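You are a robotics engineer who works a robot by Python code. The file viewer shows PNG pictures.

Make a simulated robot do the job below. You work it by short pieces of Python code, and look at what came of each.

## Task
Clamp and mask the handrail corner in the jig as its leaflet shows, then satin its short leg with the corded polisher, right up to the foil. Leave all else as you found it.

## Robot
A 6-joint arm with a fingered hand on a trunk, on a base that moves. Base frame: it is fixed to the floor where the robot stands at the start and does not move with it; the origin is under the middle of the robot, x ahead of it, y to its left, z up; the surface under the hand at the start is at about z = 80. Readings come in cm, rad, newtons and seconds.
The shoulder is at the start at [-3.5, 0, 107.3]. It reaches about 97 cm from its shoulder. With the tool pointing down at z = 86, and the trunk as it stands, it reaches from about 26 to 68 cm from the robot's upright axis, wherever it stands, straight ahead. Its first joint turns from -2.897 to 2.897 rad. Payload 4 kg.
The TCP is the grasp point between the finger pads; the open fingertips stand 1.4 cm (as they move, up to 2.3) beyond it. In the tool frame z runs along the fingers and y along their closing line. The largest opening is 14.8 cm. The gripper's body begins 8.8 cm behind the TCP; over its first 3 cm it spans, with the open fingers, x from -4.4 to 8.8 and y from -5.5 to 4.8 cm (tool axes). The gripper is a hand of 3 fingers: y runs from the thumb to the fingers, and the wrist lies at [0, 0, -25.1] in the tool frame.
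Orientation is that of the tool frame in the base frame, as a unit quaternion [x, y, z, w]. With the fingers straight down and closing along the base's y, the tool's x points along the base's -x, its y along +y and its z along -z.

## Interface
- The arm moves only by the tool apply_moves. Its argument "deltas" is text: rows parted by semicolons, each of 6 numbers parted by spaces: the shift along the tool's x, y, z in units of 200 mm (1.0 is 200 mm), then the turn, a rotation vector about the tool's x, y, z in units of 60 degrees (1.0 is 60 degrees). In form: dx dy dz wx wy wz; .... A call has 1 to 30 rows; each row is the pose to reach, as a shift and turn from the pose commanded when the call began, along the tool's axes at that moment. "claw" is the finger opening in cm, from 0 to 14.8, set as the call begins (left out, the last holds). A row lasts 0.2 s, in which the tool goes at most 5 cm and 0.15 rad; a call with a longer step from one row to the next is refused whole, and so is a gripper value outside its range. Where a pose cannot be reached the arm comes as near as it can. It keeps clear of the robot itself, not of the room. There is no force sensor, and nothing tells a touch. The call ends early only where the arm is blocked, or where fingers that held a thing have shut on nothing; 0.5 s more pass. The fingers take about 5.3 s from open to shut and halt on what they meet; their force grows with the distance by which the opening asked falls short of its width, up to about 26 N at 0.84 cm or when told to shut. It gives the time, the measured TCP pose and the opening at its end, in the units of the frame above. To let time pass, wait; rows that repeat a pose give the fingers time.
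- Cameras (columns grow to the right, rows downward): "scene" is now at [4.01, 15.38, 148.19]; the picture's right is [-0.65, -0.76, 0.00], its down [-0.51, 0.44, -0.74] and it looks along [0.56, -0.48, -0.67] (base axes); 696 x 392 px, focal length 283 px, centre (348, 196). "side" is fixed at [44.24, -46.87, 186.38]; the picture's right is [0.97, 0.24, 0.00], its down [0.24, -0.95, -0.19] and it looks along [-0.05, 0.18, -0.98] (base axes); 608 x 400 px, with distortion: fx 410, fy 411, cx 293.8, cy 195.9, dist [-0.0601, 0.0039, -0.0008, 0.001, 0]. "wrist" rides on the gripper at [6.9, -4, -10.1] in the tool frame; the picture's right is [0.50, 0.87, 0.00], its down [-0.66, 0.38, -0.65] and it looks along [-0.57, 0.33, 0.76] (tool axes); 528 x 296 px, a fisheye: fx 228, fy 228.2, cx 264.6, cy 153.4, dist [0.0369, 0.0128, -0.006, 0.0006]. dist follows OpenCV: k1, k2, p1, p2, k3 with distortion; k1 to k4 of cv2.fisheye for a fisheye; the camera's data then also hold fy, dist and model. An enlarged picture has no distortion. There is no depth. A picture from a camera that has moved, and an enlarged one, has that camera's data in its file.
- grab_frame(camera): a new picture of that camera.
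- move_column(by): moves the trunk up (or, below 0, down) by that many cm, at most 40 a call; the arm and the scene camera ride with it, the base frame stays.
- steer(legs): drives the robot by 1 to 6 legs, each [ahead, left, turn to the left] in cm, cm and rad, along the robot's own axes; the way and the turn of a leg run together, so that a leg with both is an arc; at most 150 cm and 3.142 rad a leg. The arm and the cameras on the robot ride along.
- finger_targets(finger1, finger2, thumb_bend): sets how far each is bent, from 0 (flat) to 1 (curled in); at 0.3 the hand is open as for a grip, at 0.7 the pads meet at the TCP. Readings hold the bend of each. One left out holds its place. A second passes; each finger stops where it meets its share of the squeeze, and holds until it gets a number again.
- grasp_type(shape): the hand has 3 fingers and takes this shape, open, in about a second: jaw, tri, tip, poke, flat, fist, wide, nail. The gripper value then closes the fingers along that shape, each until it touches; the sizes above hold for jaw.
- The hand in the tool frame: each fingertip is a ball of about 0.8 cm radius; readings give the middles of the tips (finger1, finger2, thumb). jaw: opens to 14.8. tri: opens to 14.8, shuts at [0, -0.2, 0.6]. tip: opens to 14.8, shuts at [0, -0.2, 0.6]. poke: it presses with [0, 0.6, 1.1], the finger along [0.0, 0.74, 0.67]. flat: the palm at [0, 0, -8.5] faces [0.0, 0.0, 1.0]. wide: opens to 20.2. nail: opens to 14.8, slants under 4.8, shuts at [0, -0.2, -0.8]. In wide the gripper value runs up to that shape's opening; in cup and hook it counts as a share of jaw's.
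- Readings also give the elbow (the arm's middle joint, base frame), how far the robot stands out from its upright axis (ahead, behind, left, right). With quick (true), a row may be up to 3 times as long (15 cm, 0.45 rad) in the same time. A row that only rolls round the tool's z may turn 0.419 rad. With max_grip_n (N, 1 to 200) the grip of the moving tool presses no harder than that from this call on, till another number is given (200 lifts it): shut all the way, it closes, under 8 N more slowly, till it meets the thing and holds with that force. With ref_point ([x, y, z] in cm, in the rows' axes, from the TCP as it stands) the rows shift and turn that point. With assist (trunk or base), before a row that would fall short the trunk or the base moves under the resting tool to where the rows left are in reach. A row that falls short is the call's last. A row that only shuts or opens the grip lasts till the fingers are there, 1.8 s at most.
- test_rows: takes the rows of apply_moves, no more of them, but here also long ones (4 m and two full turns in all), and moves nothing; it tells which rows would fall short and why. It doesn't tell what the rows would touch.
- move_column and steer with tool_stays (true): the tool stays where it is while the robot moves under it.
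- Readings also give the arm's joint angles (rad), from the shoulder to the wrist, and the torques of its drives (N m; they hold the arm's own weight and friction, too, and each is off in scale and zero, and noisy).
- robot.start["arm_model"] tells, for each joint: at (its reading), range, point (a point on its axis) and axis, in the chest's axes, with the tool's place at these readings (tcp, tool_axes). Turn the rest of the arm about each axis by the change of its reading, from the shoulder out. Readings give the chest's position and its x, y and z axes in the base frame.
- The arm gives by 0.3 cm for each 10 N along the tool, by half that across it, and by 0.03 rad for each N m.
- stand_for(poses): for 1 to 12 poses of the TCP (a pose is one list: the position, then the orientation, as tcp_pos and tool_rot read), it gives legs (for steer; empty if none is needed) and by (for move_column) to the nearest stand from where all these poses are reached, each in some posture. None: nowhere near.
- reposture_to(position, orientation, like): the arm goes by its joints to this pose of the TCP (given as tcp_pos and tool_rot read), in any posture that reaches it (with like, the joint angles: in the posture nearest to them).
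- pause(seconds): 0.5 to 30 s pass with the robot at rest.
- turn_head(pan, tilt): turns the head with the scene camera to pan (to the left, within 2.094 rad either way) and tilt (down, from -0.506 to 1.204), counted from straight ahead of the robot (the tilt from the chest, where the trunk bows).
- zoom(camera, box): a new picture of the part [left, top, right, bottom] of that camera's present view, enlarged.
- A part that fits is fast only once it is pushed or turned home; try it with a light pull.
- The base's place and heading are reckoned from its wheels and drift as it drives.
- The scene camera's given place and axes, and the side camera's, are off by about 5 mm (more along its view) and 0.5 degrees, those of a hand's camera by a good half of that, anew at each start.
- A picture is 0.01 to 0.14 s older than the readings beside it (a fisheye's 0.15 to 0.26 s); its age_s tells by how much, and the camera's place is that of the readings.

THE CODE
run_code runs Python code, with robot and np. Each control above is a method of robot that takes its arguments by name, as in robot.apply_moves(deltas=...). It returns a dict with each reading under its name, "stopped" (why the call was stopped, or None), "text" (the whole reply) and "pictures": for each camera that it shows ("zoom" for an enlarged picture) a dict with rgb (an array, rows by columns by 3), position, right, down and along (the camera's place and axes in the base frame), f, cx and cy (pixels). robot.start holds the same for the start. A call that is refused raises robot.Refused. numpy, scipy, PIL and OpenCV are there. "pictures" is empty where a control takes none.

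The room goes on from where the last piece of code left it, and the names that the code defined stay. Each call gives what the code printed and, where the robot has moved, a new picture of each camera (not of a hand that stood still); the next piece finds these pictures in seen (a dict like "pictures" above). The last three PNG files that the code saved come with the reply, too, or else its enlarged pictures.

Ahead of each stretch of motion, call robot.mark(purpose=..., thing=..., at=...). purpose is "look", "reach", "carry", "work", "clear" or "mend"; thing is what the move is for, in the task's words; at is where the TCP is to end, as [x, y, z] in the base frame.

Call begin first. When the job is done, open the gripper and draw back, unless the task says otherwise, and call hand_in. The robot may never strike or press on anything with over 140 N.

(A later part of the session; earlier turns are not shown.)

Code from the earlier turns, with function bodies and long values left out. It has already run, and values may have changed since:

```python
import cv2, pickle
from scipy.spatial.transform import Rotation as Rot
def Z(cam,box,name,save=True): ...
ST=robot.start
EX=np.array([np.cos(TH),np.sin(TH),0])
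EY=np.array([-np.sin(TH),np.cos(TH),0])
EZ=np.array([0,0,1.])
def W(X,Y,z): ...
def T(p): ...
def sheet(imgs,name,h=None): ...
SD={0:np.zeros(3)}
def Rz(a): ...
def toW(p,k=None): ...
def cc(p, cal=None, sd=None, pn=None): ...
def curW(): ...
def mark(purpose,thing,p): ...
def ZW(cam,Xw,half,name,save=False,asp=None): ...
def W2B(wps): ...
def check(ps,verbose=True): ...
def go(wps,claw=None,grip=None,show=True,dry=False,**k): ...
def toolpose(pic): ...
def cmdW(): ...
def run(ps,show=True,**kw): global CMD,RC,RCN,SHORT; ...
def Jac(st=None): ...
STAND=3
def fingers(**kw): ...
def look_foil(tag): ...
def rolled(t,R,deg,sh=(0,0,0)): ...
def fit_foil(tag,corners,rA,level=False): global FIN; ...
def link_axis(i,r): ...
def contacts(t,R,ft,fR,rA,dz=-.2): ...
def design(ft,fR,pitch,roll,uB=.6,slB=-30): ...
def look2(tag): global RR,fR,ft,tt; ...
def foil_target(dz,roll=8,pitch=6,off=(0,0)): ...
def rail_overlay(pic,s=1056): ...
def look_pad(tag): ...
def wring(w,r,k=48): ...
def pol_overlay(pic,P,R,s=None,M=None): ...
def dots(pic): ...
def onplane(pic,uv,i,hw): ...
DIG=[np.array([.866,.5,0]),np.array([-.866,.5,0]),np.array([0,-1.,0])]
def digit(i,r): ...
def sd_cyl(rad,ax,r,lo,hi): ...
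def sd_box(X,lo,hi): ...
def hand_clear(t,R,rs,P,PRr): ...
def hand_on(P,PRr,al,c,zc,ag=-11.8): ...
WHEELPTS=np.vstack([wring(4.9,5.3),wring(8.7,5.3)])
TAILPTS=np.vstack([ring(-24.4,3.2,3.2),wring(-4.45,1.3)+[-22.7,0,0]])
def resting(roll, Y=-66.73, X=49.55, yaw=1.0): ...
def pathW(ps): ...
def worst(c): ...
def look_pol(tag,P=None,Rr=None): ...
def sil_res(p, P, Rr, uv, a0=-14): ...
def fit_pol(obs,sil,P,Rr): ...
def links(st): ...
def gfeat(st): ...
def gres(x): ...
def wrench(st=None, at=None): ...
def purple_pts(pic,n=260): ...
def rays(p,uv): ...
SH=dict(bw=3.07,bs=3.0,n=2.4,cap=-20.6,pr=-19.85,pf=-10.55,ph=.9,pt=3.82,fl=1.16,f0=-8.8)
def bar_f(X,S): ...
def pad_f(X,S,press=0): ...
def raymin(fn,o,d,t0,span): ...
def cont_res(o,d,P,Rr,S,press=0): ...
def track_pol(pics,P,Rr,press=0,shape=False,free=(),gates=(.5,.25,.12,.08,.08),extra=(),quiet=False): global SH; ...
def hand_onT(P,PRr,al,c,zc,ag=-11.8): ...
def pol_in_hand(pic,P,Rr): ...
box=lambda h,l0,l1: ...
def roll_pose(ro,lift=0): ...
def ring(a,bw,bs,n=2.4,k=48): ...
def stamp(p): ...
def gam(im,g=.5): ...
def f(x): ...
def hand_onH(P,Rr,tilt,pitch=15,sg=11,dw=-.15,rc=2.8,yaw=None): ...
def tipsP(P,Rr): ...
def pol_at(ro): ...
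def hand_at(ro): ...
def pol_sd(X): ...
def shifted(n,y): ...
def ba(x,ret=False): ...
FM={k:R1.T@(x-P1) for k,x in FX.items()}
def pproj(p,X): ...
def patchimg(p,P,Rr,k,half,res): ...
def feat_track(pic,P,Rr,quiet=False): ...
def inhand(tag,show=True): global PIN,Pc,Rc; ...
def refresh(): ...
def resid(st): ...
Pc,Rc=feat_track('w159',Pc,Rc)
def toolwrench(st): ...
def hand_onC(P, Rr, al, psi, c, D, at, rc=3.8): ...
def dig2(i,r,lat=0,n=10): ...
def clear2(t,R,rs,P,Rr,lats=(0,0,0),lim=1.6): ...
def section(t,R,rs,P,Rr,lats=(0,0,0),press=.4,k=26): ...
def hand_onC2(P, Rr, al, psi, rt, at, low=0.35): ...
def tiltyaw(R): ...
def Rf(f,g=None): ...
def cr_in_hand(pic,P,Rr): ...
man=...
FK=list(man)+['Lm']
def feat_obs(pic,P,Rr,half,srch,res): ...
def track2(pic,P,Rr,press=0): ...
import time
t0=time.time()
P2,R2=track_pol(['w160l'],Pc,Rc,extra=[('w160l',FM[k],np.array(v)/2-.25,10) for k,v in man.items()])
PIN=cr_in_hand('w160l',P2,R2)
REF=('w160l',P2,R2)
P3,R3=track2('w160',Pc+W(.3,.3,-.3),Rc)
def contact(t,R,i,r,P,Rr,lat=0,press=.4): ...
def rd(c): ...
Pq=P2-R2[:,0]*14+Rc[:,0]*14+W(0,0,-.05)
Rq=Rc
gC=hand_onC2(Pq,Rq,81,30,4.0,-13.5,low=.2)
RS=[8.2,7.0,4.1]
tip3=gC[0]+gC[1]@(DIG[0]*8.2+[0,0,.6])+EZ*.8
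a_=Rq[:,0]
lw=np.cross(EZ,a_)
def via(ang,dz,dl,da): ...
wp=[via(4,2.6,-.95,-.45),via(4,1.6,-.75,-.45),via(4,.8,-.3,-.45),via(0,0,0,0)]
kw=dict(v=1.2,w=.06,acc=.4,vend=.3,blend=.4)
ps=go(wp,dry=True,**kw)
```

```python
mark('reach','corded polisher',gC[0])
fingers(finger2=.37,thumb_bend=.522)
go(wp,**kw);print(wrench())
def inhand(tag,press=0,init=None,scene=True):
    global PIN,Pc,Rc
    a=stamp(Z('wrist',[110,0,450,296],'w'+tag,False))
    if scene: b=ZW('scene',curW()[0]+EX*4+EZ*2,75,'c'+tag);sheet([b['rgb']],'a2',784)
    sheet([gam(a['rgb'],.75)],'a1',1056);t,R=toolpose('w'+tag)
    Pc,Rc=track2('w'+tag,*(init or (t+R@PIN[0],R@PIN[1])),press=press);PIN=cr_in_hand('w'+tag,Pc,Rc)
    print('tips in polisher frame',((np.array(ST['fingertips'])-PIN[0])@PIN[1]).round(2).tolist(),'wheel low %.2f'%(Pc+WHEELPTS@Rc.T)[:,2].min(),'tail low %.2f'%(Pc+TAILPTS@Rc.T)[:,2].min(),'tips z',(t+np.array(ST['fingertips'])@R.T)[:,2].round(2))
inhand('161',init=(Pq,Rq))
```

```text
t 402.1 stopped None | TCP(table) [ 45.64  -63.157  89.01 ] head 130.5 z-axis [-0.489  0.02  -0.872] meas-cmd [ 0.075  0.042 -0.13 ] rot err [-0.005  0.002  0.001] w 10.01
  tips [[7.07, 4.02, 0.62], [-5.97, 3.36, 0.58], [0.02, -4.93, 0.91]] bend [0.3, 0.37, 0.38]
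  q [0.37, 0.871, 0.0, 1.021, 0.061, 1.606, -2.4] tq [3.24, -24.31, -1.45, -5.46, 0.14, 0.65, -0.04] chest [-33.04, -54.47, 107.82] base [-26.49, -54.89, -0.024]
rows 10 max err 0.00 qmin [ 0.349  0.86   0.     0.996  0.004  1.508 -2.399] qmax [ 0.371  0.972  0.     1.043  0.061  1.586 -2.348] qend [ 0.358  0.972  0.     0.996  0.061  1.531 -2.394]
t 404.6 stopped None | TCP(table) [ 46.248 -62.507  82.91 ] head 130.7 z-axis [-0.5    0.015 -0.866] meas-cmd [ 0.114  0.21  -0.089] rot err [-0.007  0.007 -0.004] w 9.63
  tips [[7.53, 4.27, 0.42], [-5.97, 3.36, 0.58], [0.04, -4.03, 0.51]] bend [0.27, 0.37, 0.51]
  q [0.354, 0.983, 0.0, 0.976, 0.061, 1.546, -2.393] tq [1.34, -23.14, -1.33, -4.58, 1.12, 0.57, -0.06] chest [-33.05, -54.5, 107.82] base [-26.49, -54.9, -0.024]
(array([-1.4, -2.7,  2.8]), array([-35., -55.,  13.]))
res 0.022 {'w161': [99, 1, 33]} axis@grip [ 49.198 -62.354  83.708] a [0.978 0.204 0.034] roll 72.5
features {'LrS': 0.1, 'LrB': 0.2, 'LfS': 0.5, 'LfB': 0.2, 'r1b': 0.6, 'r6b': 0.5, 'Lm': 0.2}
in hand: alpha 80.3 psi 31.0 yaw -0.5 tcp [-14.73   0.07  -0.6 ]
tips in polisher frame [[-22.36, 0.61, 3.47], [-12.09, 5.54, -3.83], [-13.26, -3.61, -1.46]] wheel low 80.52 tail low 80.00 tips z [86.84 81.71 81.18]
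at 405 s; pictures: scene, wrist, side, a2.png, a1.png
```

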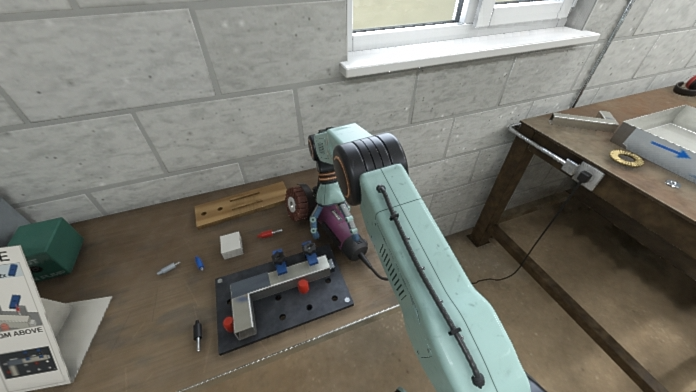

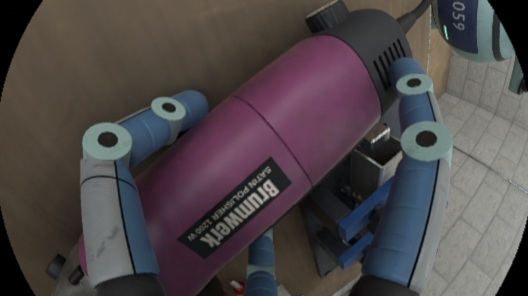

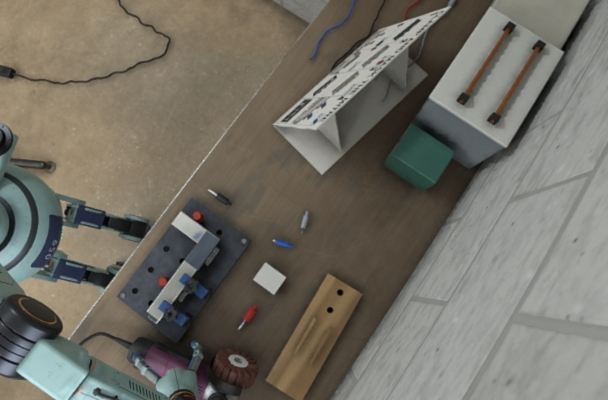

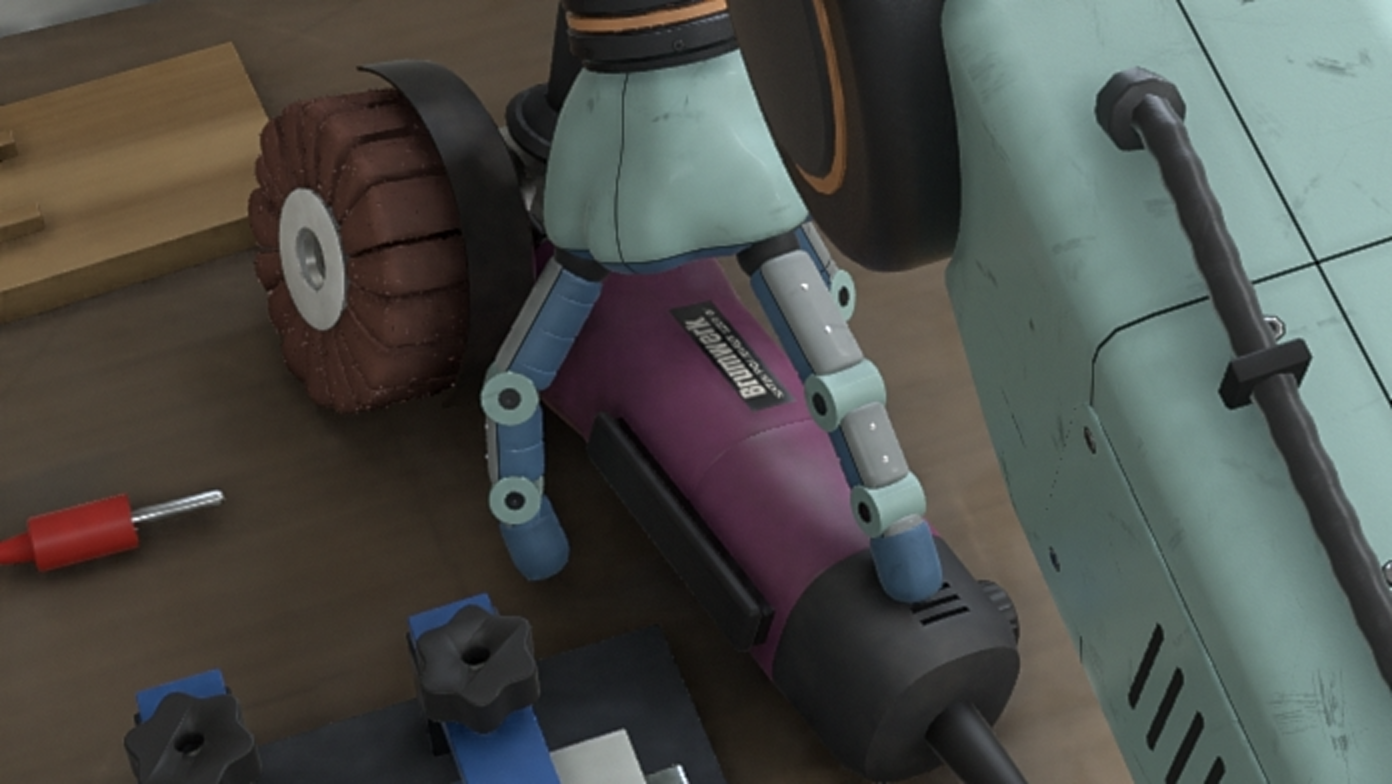

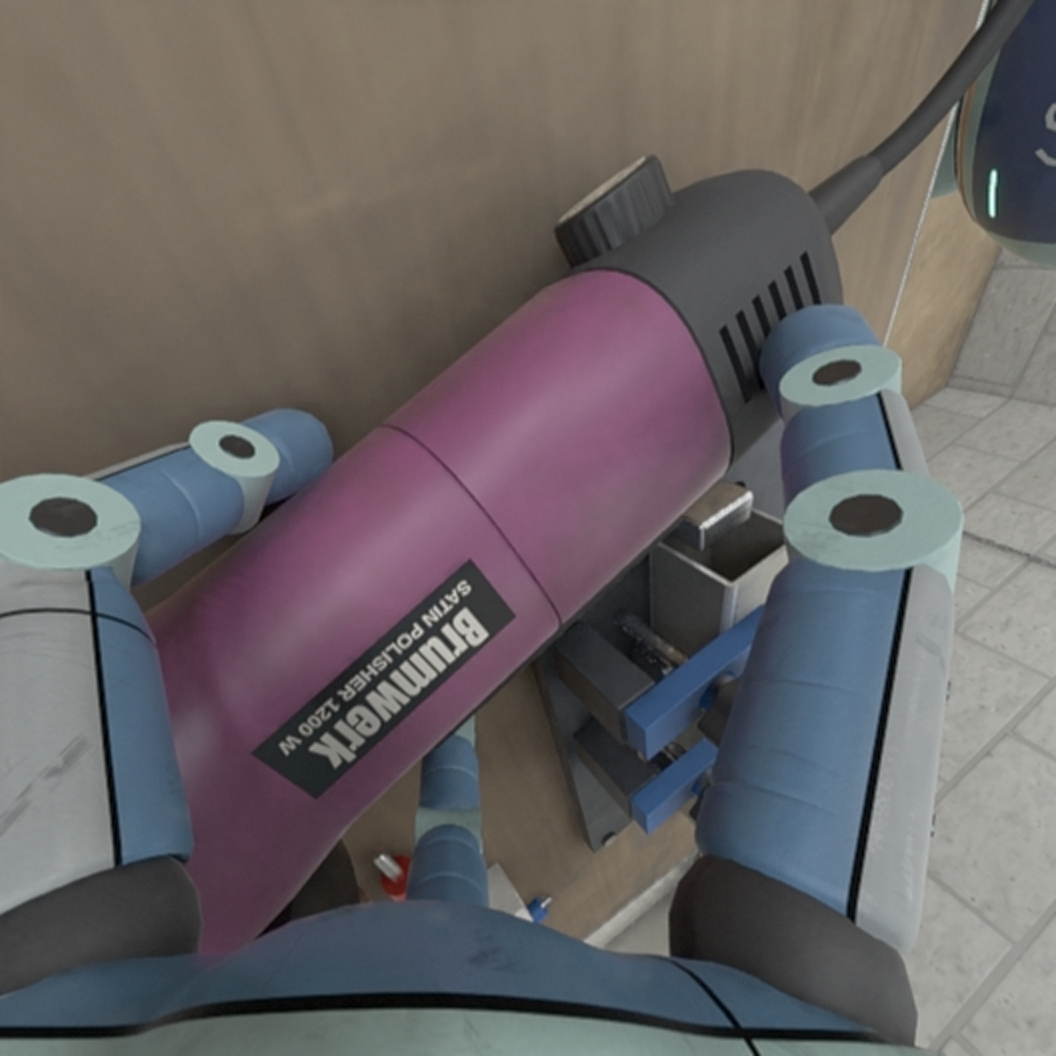

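```python
def fitforces(st,pts,dirs):
    Jm=Jac(st);Q=Rz(SD[STAND][2]);d=resid(st);t=toW(np.array(st['tcp_pos']));sg=np.array([.4,.35,.35,.15,.12,.06])
    A=np.array([-Jm.T@np.r_[Q.T@f,Q.T@np.cross(x-t,f)/100] for x,f in zip(pts,dirs)]).T/sg[:,None]
    x=np.linalg.lstsq(A,d/sg,rcond=None)[0];return x.round(1),np.sqrt(np.diag(np.linalg.inv(A.T@A))).round(1),round(float(((A@x-d/sg)**2).sum()),1)
def tipsW(): t,R=curW();return t+np.array(ST['fingertips'])@R.T
tp=tipsW();print(fitforces(ST,[tp[0],tp[2],tp[0]],[EZ,-(lw+EZ*.8)/1.28,a_]))
p,R=cmdW();go([(p+W(0,0,-.32)+lw*.1-a_*.05,R)],v=.3,vend=.2);print(wrench())
tp=tipsW();print(fitforces(ST,[tp[0],tp[2],tp[0]],[EZ,-(lw+EZ*.8)/1.28,a_]))
inhand('162')
```

```text
(array([5.2, 4.8, 2.2]), array([0.6, 0.6, 0.6]), 5.1)
rows 2 max err 0.00 qmin [ 0.355  0.973  0.     0.997  0.061  1.524 -2.393] qmax [ 0.356  0.975  0.     1.     0.062  1.528 -2.392] qend [ 0.355  0.975  0.     1.     0.062  1.524 -2.392]
t 405.4 stopped None | TCP(table) [ 46.203 -62.781  82.63 ] head 130.2 z-axis [-0.505  0.015 -0.863] meas-cmd [ 0.142 -0.151 -0.048] rot err [-0.011  0.011  0.002] w 9.56
  tips [[7.46, 4.48, 0.29], [-5.97, 3.36, 0.58], [-0.01, -3.55, 0.24]] bend [0.25, 0.37, 0.51]
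  q [0.356, 0.995, 0.0, 0.963, 0.059, 1.555, -2.389] tq [-0.62, -22.86, -1.32, -3.27, 1.41, 1.04, -0.1] chest [-33.17, -54.61, 107.81] base [-26.48, -54.9, -0.024]
(array([ 5.2, -5.8,  2.5]), array([  3.,  48., -12.]))
(array([7.3, 8.4, 5.4]), array([0.6, 0.6, 0.6]), 2.2)
res 0.017 {'w162': [72, 19, 34]} axis@grip [ 49.255 -62.234  83.625] a [0.98  0.197 0.032] roll 73.0
features {'LrS': 0.3, 'LrB': 0.2, 'LfS': 0.5, 'LfB': 0.2, 'r1b': 0.5, 'r6b': 0.5, 'Lm': 0.1}
in hand: alpha 80.6 psi 31.3 yaw -0.6 tcp [-14.72  -0.25  -0.81]
tips in polisher frame [[-22.31, 0.5, 3.4], [-12.1, 5.24, -4.02], [-13.29, -3.44, -1.44]] wheel low 80.36 tail low 79.94 tips z [86.69 81.3  81.19]
at 405 s; pictures: scene, wrist, side, a2.png, a1.png
```

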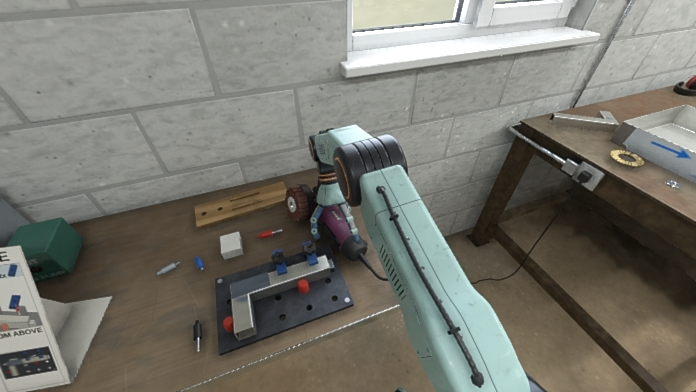

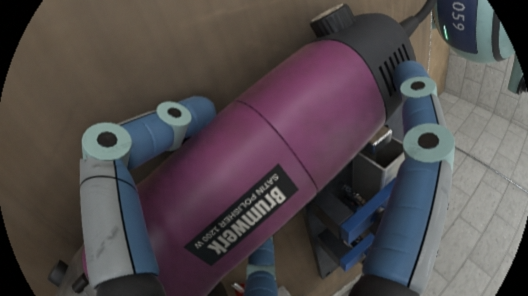

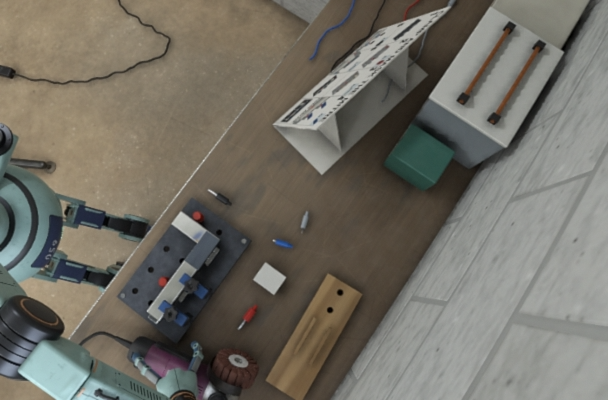

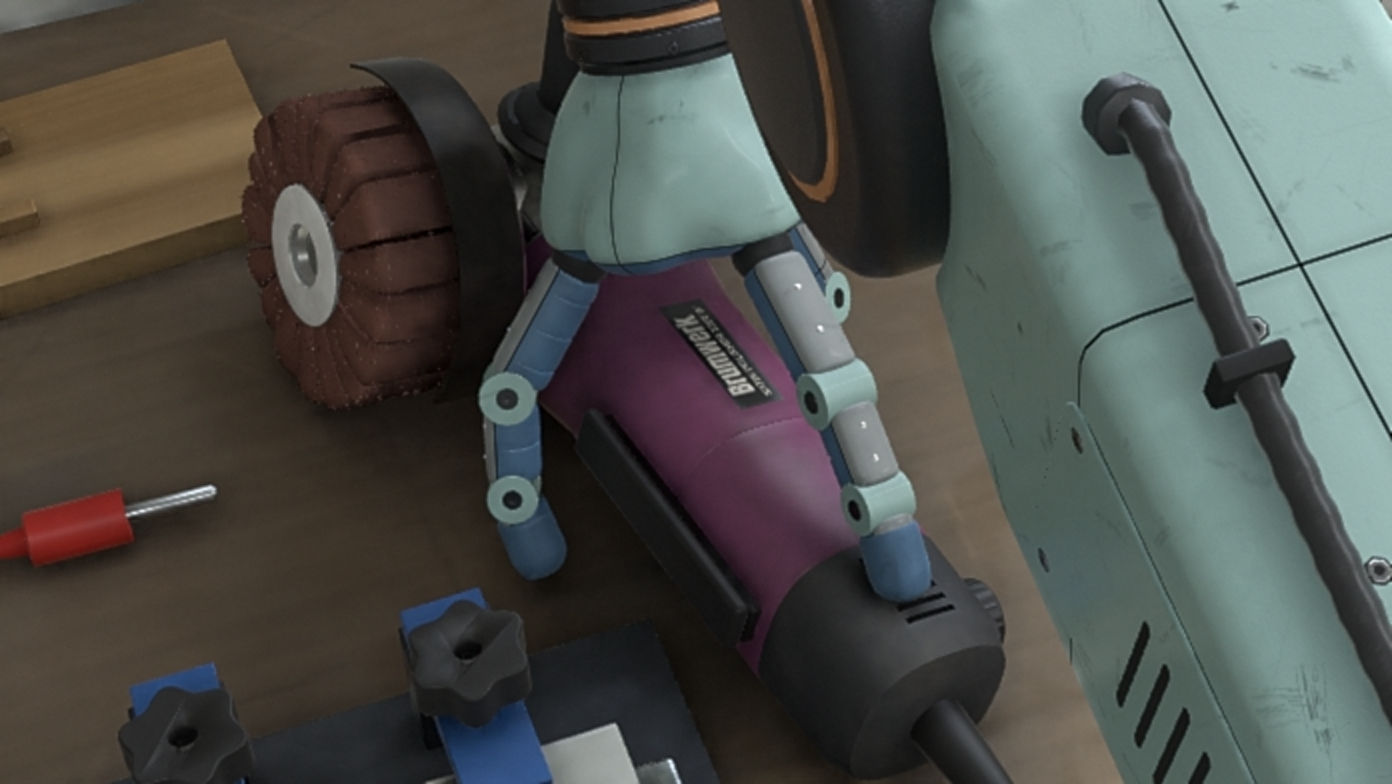

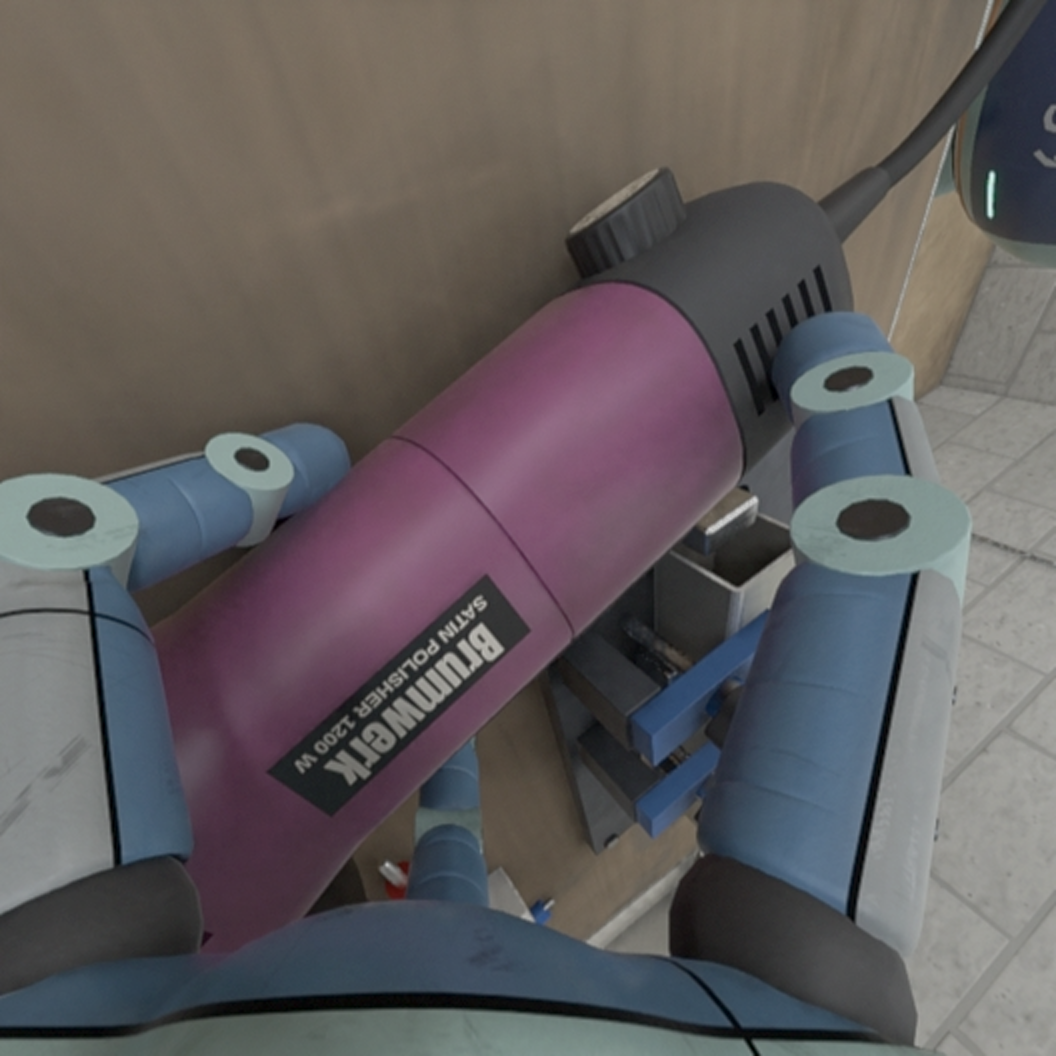

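```python
p,R=cmdW();a_=Rc[:,0];piv=tipsW()[2]+lw*1.2
wp=[]
for ang,dz in [(3,.05),(6,.12),(8,.2)]:
    Q=Rot.from_rotvec(a_*np.radians(ang)).as_matrix();wp.append((piv+Q@(p-piv)+EZ*dz,Q@R))
ps=W2B(wp);check(ps)
mark('carry','corded polisher',W(12,-40,90))
fingers(finger2=.60,thumb_bend=.57);print(wrench())
run(ps);print(wrench())
inhand('163',press=.4)
```

```text
rows 3 max err 0.00 qmin [ 0.371  0.987  0.     0.939  0.099  1.55  -2.502] qmax [ 0.4    1.008  0.     0.976  0.159  1.595 -2.433] qend [ 0.4    1.008  0.     0.939  0.159  1.595 -2.502]
t 406.7 stopped None | TCP(table) [ 46.343 -62.674  82.94 ] head 130.3 z-axis [-0.491  0.007 -0.871] meas-cmd [ 0.282 -0.043  0.262] rot err [0.006 0.006 0.007] w 9.43
  tips [[7.55, 4.47, 0.46], [-3.59, 2.06, 0.69], [-0.04, -3.55, 0.71]] bend [0.26, 0.52, 0.56]
  q [0.354, 0.981, 0.0, 0.979, 0.056, 1.538, -2.381] tq [0.53, -19.73, -1.64, -1.94, 1.15, 0.41, -0.32] chest [-33.21, -54.57, 107.8] base [-26.49, -54.89, -0.024]
(array([ 7. , -3.3,  7.8]), array([-37.,  82., -14.]))
t 407.6 stopped None | TCP(table) [ 46.414 -63.139  83.26 ] head 132.0 z-axis [-0.517  0.111 -0.849] meas-cmd [ 0.315 -0.27   0.142] rot err [0.013 0.015 0.014] w 9.4
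  tips [[7.55, 4.47, 0.46], [-3.59, 2.06, 0.69], [-0.04, -3.55, 0.71]] bend [0.26, 0.51, 0.56]
  q [0.396, 1.018, 0.0, 0.916, 0.141, 1.607, -2.484] tq [-0.4, -21.52, -1.58, -3.16, 2.18, 0.28, -0.58] chest [-33.16, -54.67, 107.68] base [-26.49, -54.89, -0.024]
(array([ 4.5, -5.4,  6. ]), array([-96.,  78.,   0.]))
res 0.018 {'w163': [91, 1, 33]} axis@grip [ 49.159 -62.588  83.901] a [0.982 0.19  0.016] roll 64.9
features {'LrS': 0.2, 'LrB': 0.2, 'LfS': 0.3, 'LfB': 0.1, 'r1b': 0.5, 'r6b': 0.5, 'Lm': 0.2}
in hand: alpha 78.9 psi 30.0 yaw -1.3 tcp [-14.55  -0.22  -0.52]
tips in polisher frame [[-22.38, 0.42, 3.42], [-13.18, 3.04, -2.78], [-13.27, -3.47, -1.47]] wheel low 81.37 tail low 80.36 tips z [87.   82.64 81.07]
at 408 s; pictures: scene, wrist, side, a2.png, a1.png
```

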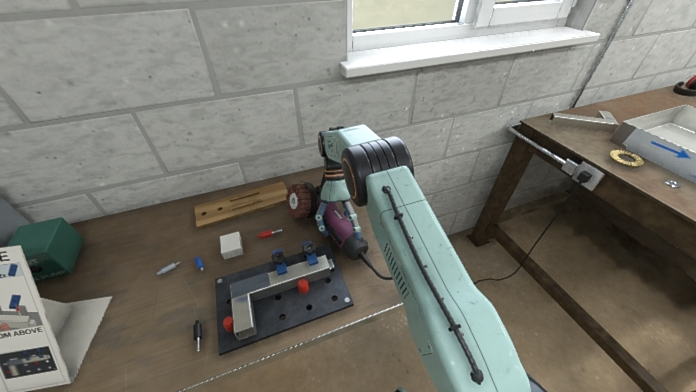

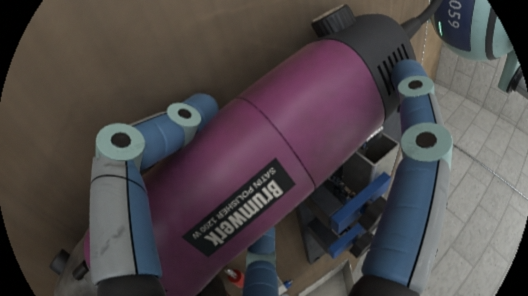

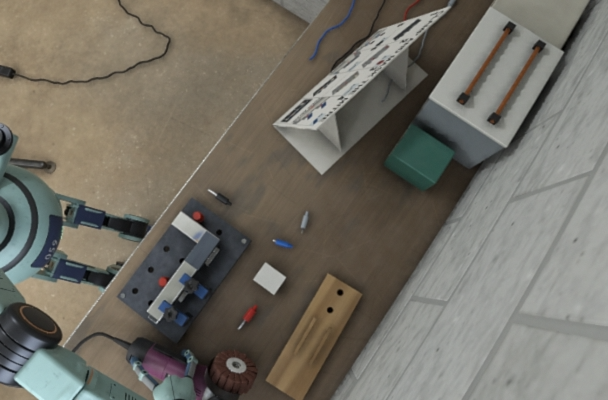

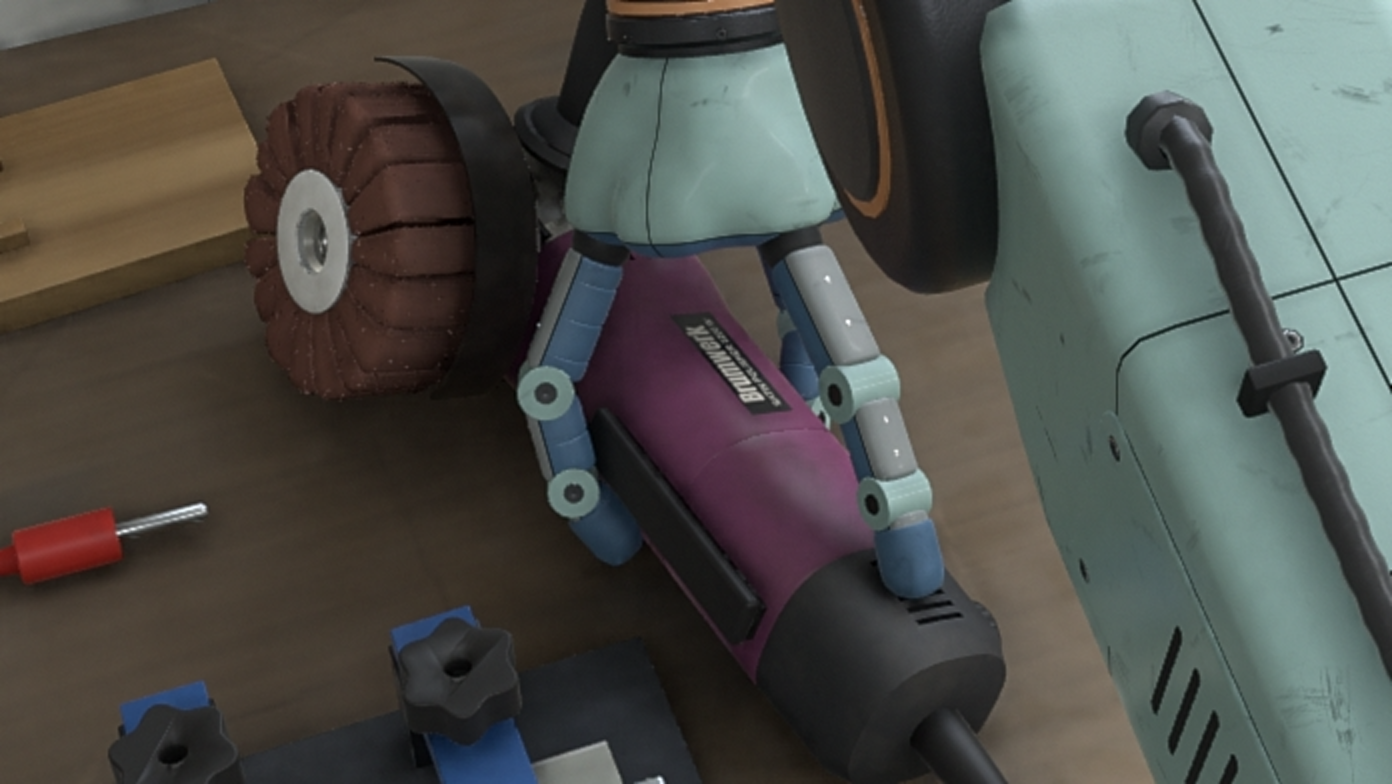

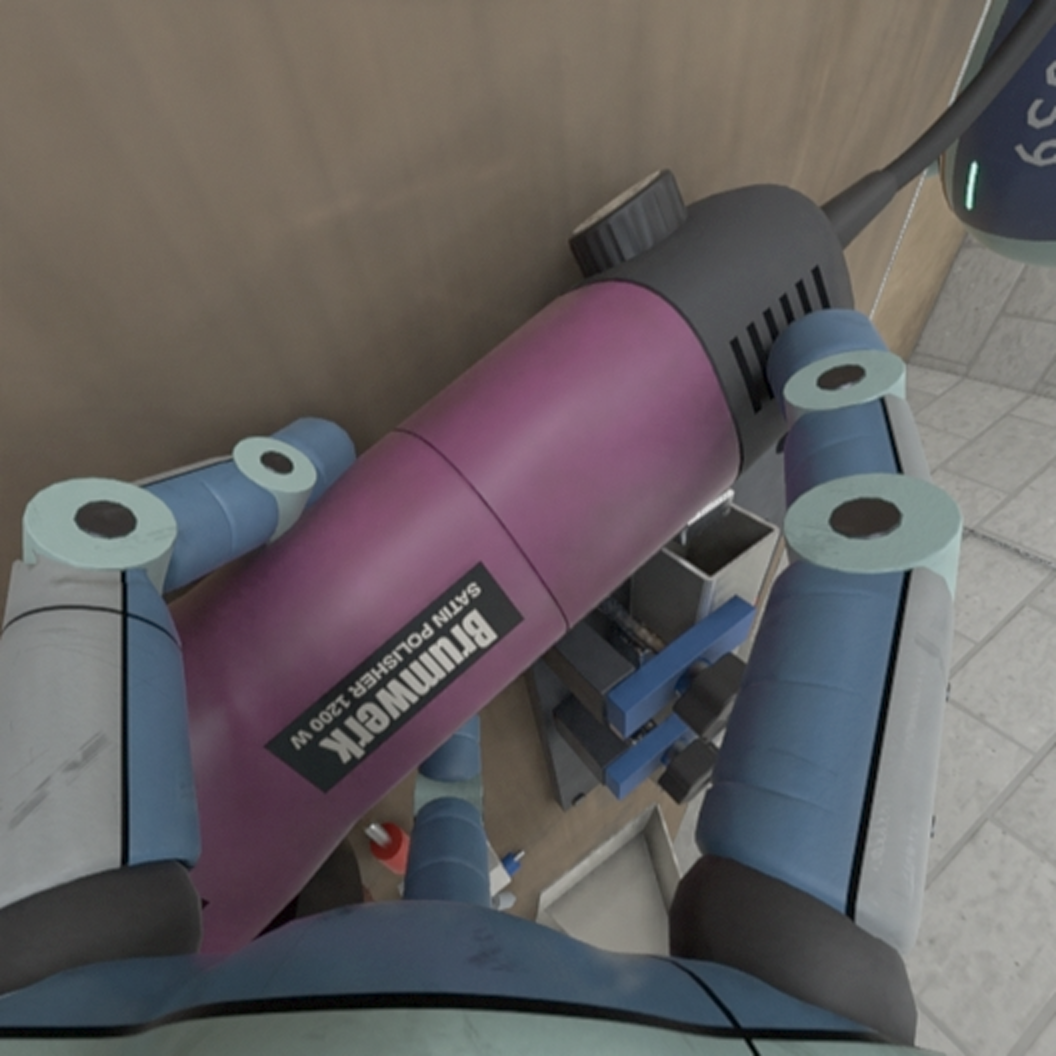

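```python
z1=ZW('scene',Pc+Rc@[-14,3.5,0],30,'c163p');z2=ZW('side',Pc+Rc@[-9,4,0],52,'s163p');z3=stamp(Z('wrist',[280,52,335,107],'w163d',False))
sheet([gam(z1['rgb'],.6)],'a1',784);sheet([gam(z2['rgb'],.6)],'a2',800);sheet([gam(z3['rgb'],.7)],'a3',800)
```

```text
at 408 s; pictures: a1.png, a2.png, a3.png
```

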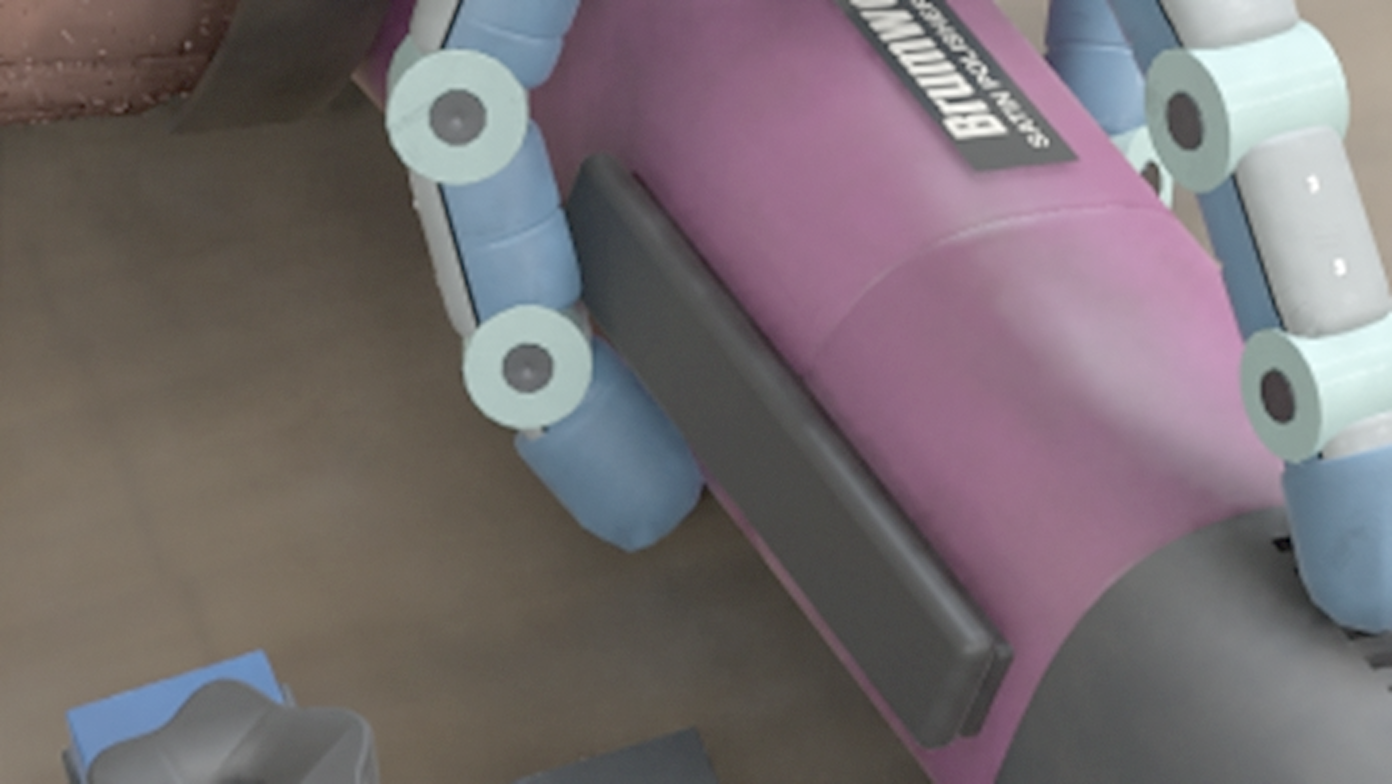

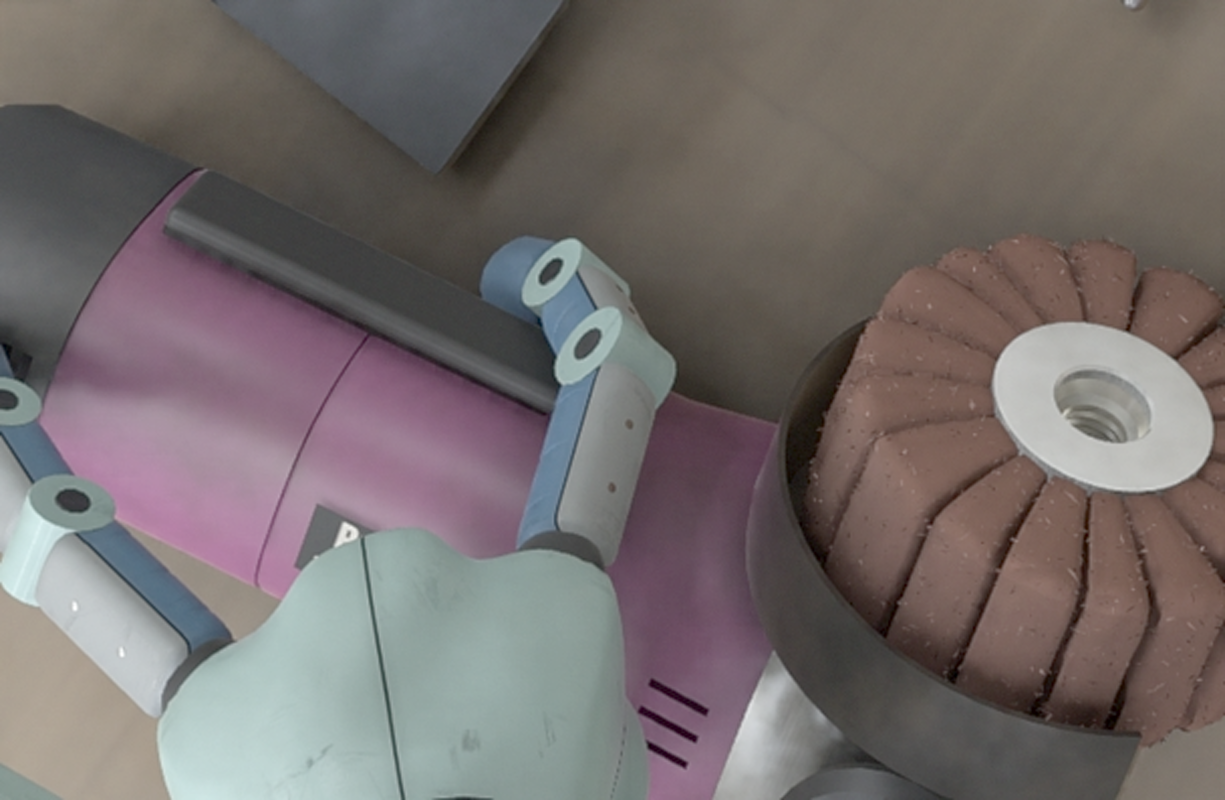

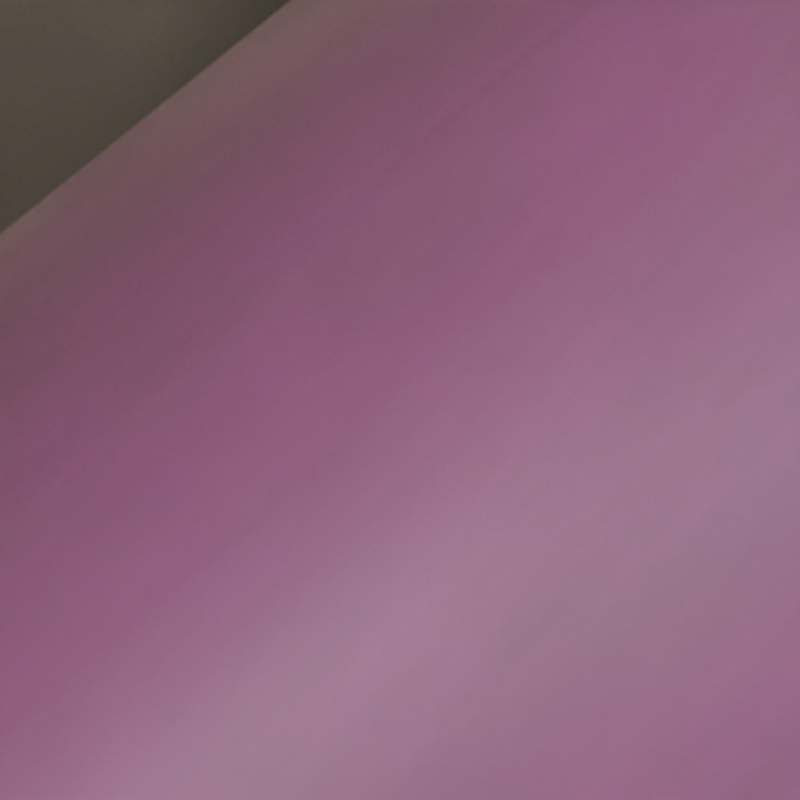

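```python
p,R=cmdW();a_=Rc[:,0];lw=np.cross(EZ,a_);piv=Pc-a_*12.5
Q=Rot.from_rotvec(-lw*np.radians(3.5)).as_matrix()
go([(piv+Q@(p-piv)+EZ*1.8+W(.2,-.2,0),Q@R)],v=.45,w=.03,vend=.25);print(wrench())
inhand('164',press=.4)
```

```text
rows 5 max err 0.00 qmin [ 0.4    0.933  0.     0.953  0.161  1.532 -2.525] qmax [ 0.409  0.995  0.     1.021  0.171  1.587 -2.504] qend [ 0.409  0.933  0.     1.021  0.171  1.532 -2.525]
t 409.2 stopped None | TCP(table) [ 46.283 -63.104  84.16 ] head 133.3 z-axis [-0.487  0.136 -0.863] meas-cmd [-0.069 -0.047 -0.616] rot err [-0.016  0.021  0.01 ] w 9.8
  tips [[7.54, 4.37, 0.36], [-3.67, 1.9, 0.83], [-0.01, -4.1, 0.87]] bend [0.26, 0.51, 0.56]
  q [0.407, 0.963, 0.0, 0.988, 0.162, 1.56, -2.513] tq [3.19, -34.6, -1.6, -9.66, 0.86, 2.38, -0.22] chest [-32.92, -54.55, 107.79] base [-26.49, -54.89, -0.024]
(array([ -5.2,  -0.4, -17.2]), array([-30., -63., -19.]))
res 0.019 {'w164': [91, 5, 35]} axis@grip [ 49.263 -62.723  84.326] a [ 0.982  0.187 -0.014] roll 62.9
features {'LrS': 0.2, 'LrB': 0.3, 'LfS': 0.5, 'LfB': 0.2, 'r1b': 0.3, 'r1a': 0.8, 'r6b': 0.6, 'Lm': 0.3}
in hand: alpha 77.2 psi 26.3 yaw -2.6 tcp [-14.63   0.15  -0.11]
tips in polisher frame [[-22.6, 0.52, 3.43], [-13.16, 3.28, -2.51], [-13.01, -3.59, -1.07]] wheel low 81.68 tail low 81.16 tips z [87.77 83.61 81.75]
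at 409 s; pictures: scene, wrist, side, a2.png, a1.png
```

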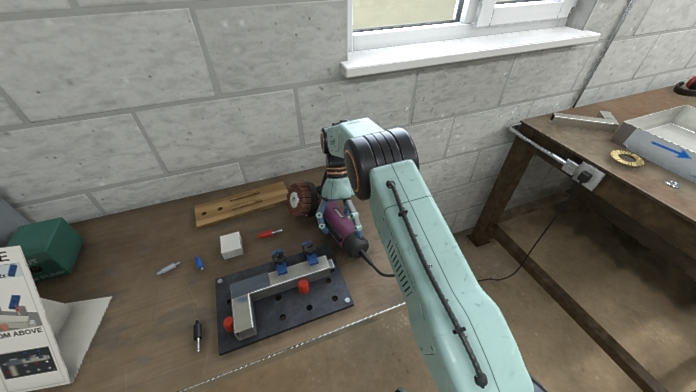

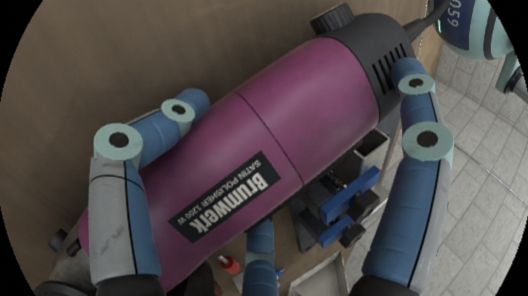

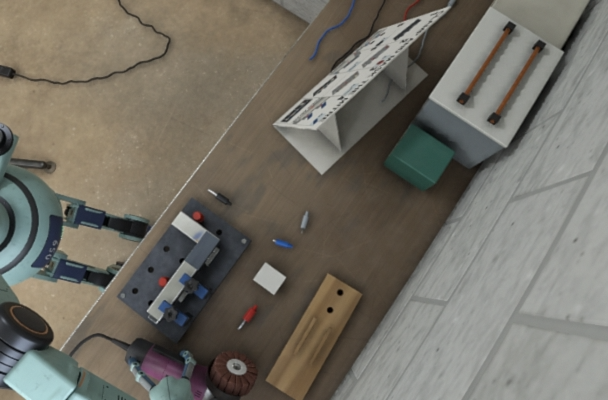

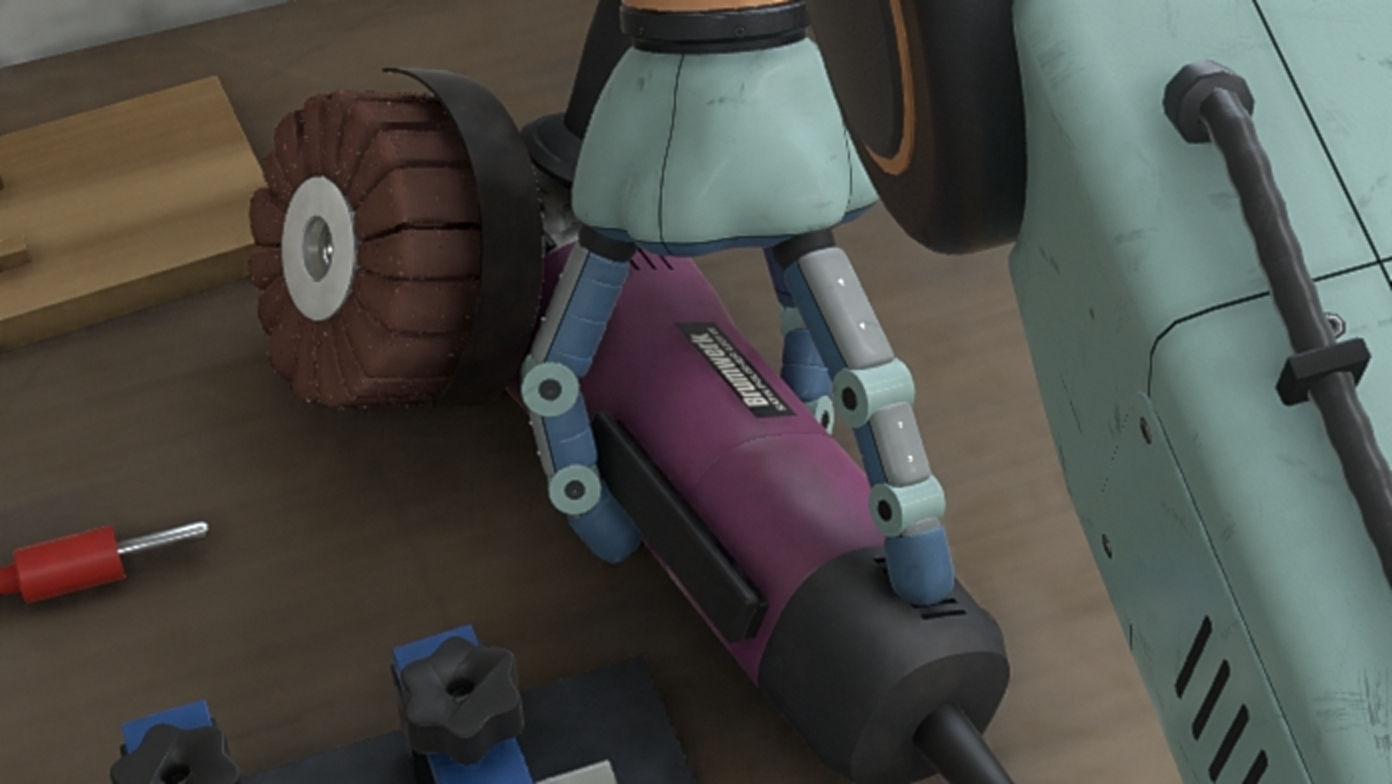

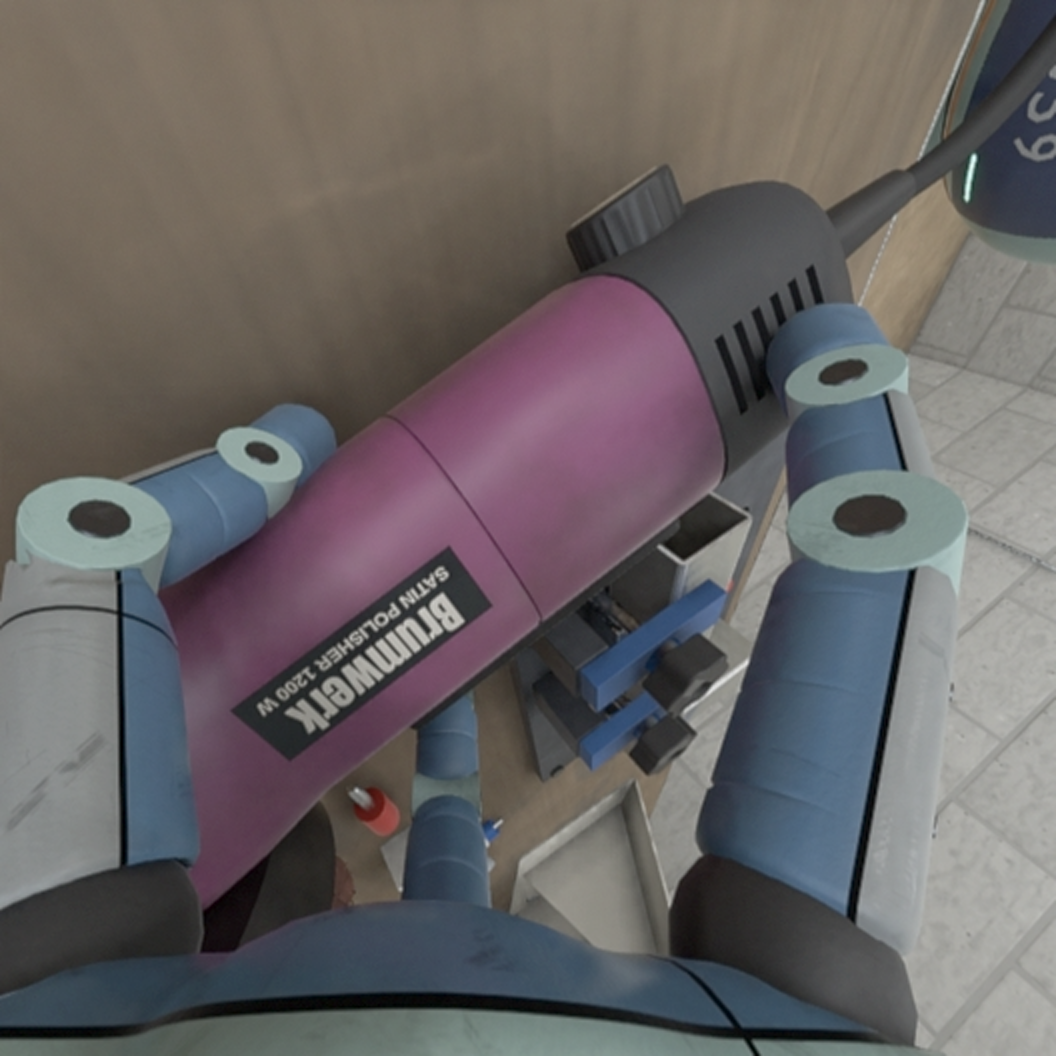

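```python
def load(st=None):
    st=st or ST;t=toW(np.array(st['tcp_pos']));x,sd_,chi=fitforces(st,[t,t+EX*100,t+EY*100],[EZ*.01]*3);x=x*.01;Fz=x.sum();c=t+(EX*x[1]+EY*x[2])*100/Fz
    a_=Rc[:,0];lw=np.cross(EZ,a_);print('vertical load %.1f N at a %.1f y %.1f chi %.1f'%(Fz,(c-Pc)@a_,(c-Pc)@lw,chi))
load()
p,R=cmdW();piv=Pc-Rc[:,0]*12.5;Q=Rot.from_rotvec(-lw*np.radians(2)).as_matrix()
go([(piv+Q@(p-piv)+EZ*1.4,Q@R)],v=.45,w=.03,vend=.25);print(wrench())
inhand('165',press=.4);load()
```

```text
vertical load -17.7 N at a -11.2 y 1.4 chi 4.6
rows 4 max err 0.00 qmin [ 0.413  0.879  0.     1.04   0.171  1.492 -2.543] qmax [ 0.417  0.92   0.     1.083  0.178  1.519 -2.532] qend [ 0.417  0.879  0.     1.083  0.178  1.492 -2.543]
t 410.3 stopped None | TCP(table) [ 46.255 -63.115  85.33 ] head 134.3 z-axis [-0.465  0.136 -0.875] meas-cmd [-0.083 -0.055 -0.768] rot err [-0.019  0.03   0.007] w 9.89
  tips [[7.57, 4.21, 0.46], [-3.88, 2.0, 0.84], [-0.01, -4.26, 0.88]] bend [0.27, 0.5, 0.55]
  q [0.412, 0.918, 0.0, 1.035, 0.169, 1.531, -2.529] tq [3.36, -36.27, -1.46, -10.59, 1.21, 2.22, -0.35] chest [-32.9, -54.55, 107.8] base [-26.49, -54.89, -0.024]
(array([ -3.7,  -0.3, -20.3]), array([-54.,  11., -10.]))
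res 0.024 {'w165': [94, 1, 33]} axis@grip [ 49.058 -62.472  84.592] a [ 0.982  0.176 -0.073] roll 56.1
features {'LrS': 0.3, 'LrB': 0.1, 'LfB': 0.7, 'r1b': 0.5, 'r1a': 0.9, 'r6b': 0.8, 'Lm': 0.4}
in hand: alpha 69.7 psi 21.6 yaw -4.7 tcp [-14.6    0.21   0.43]
tips in polisher frame [[-22.77, 0.31, 3.32], [-13.02, 3.3, -2.34], [-12.64, -3.65, 0.02]] wheel low 82.06 tail low 81.83 tips z [88.31 84.58 82.64]
vertical load -20.6 N at a -9.6 y 1.6 chi 3.2
at 410 s; pictures: scene, wrist, side, a2.png, a1.png
```

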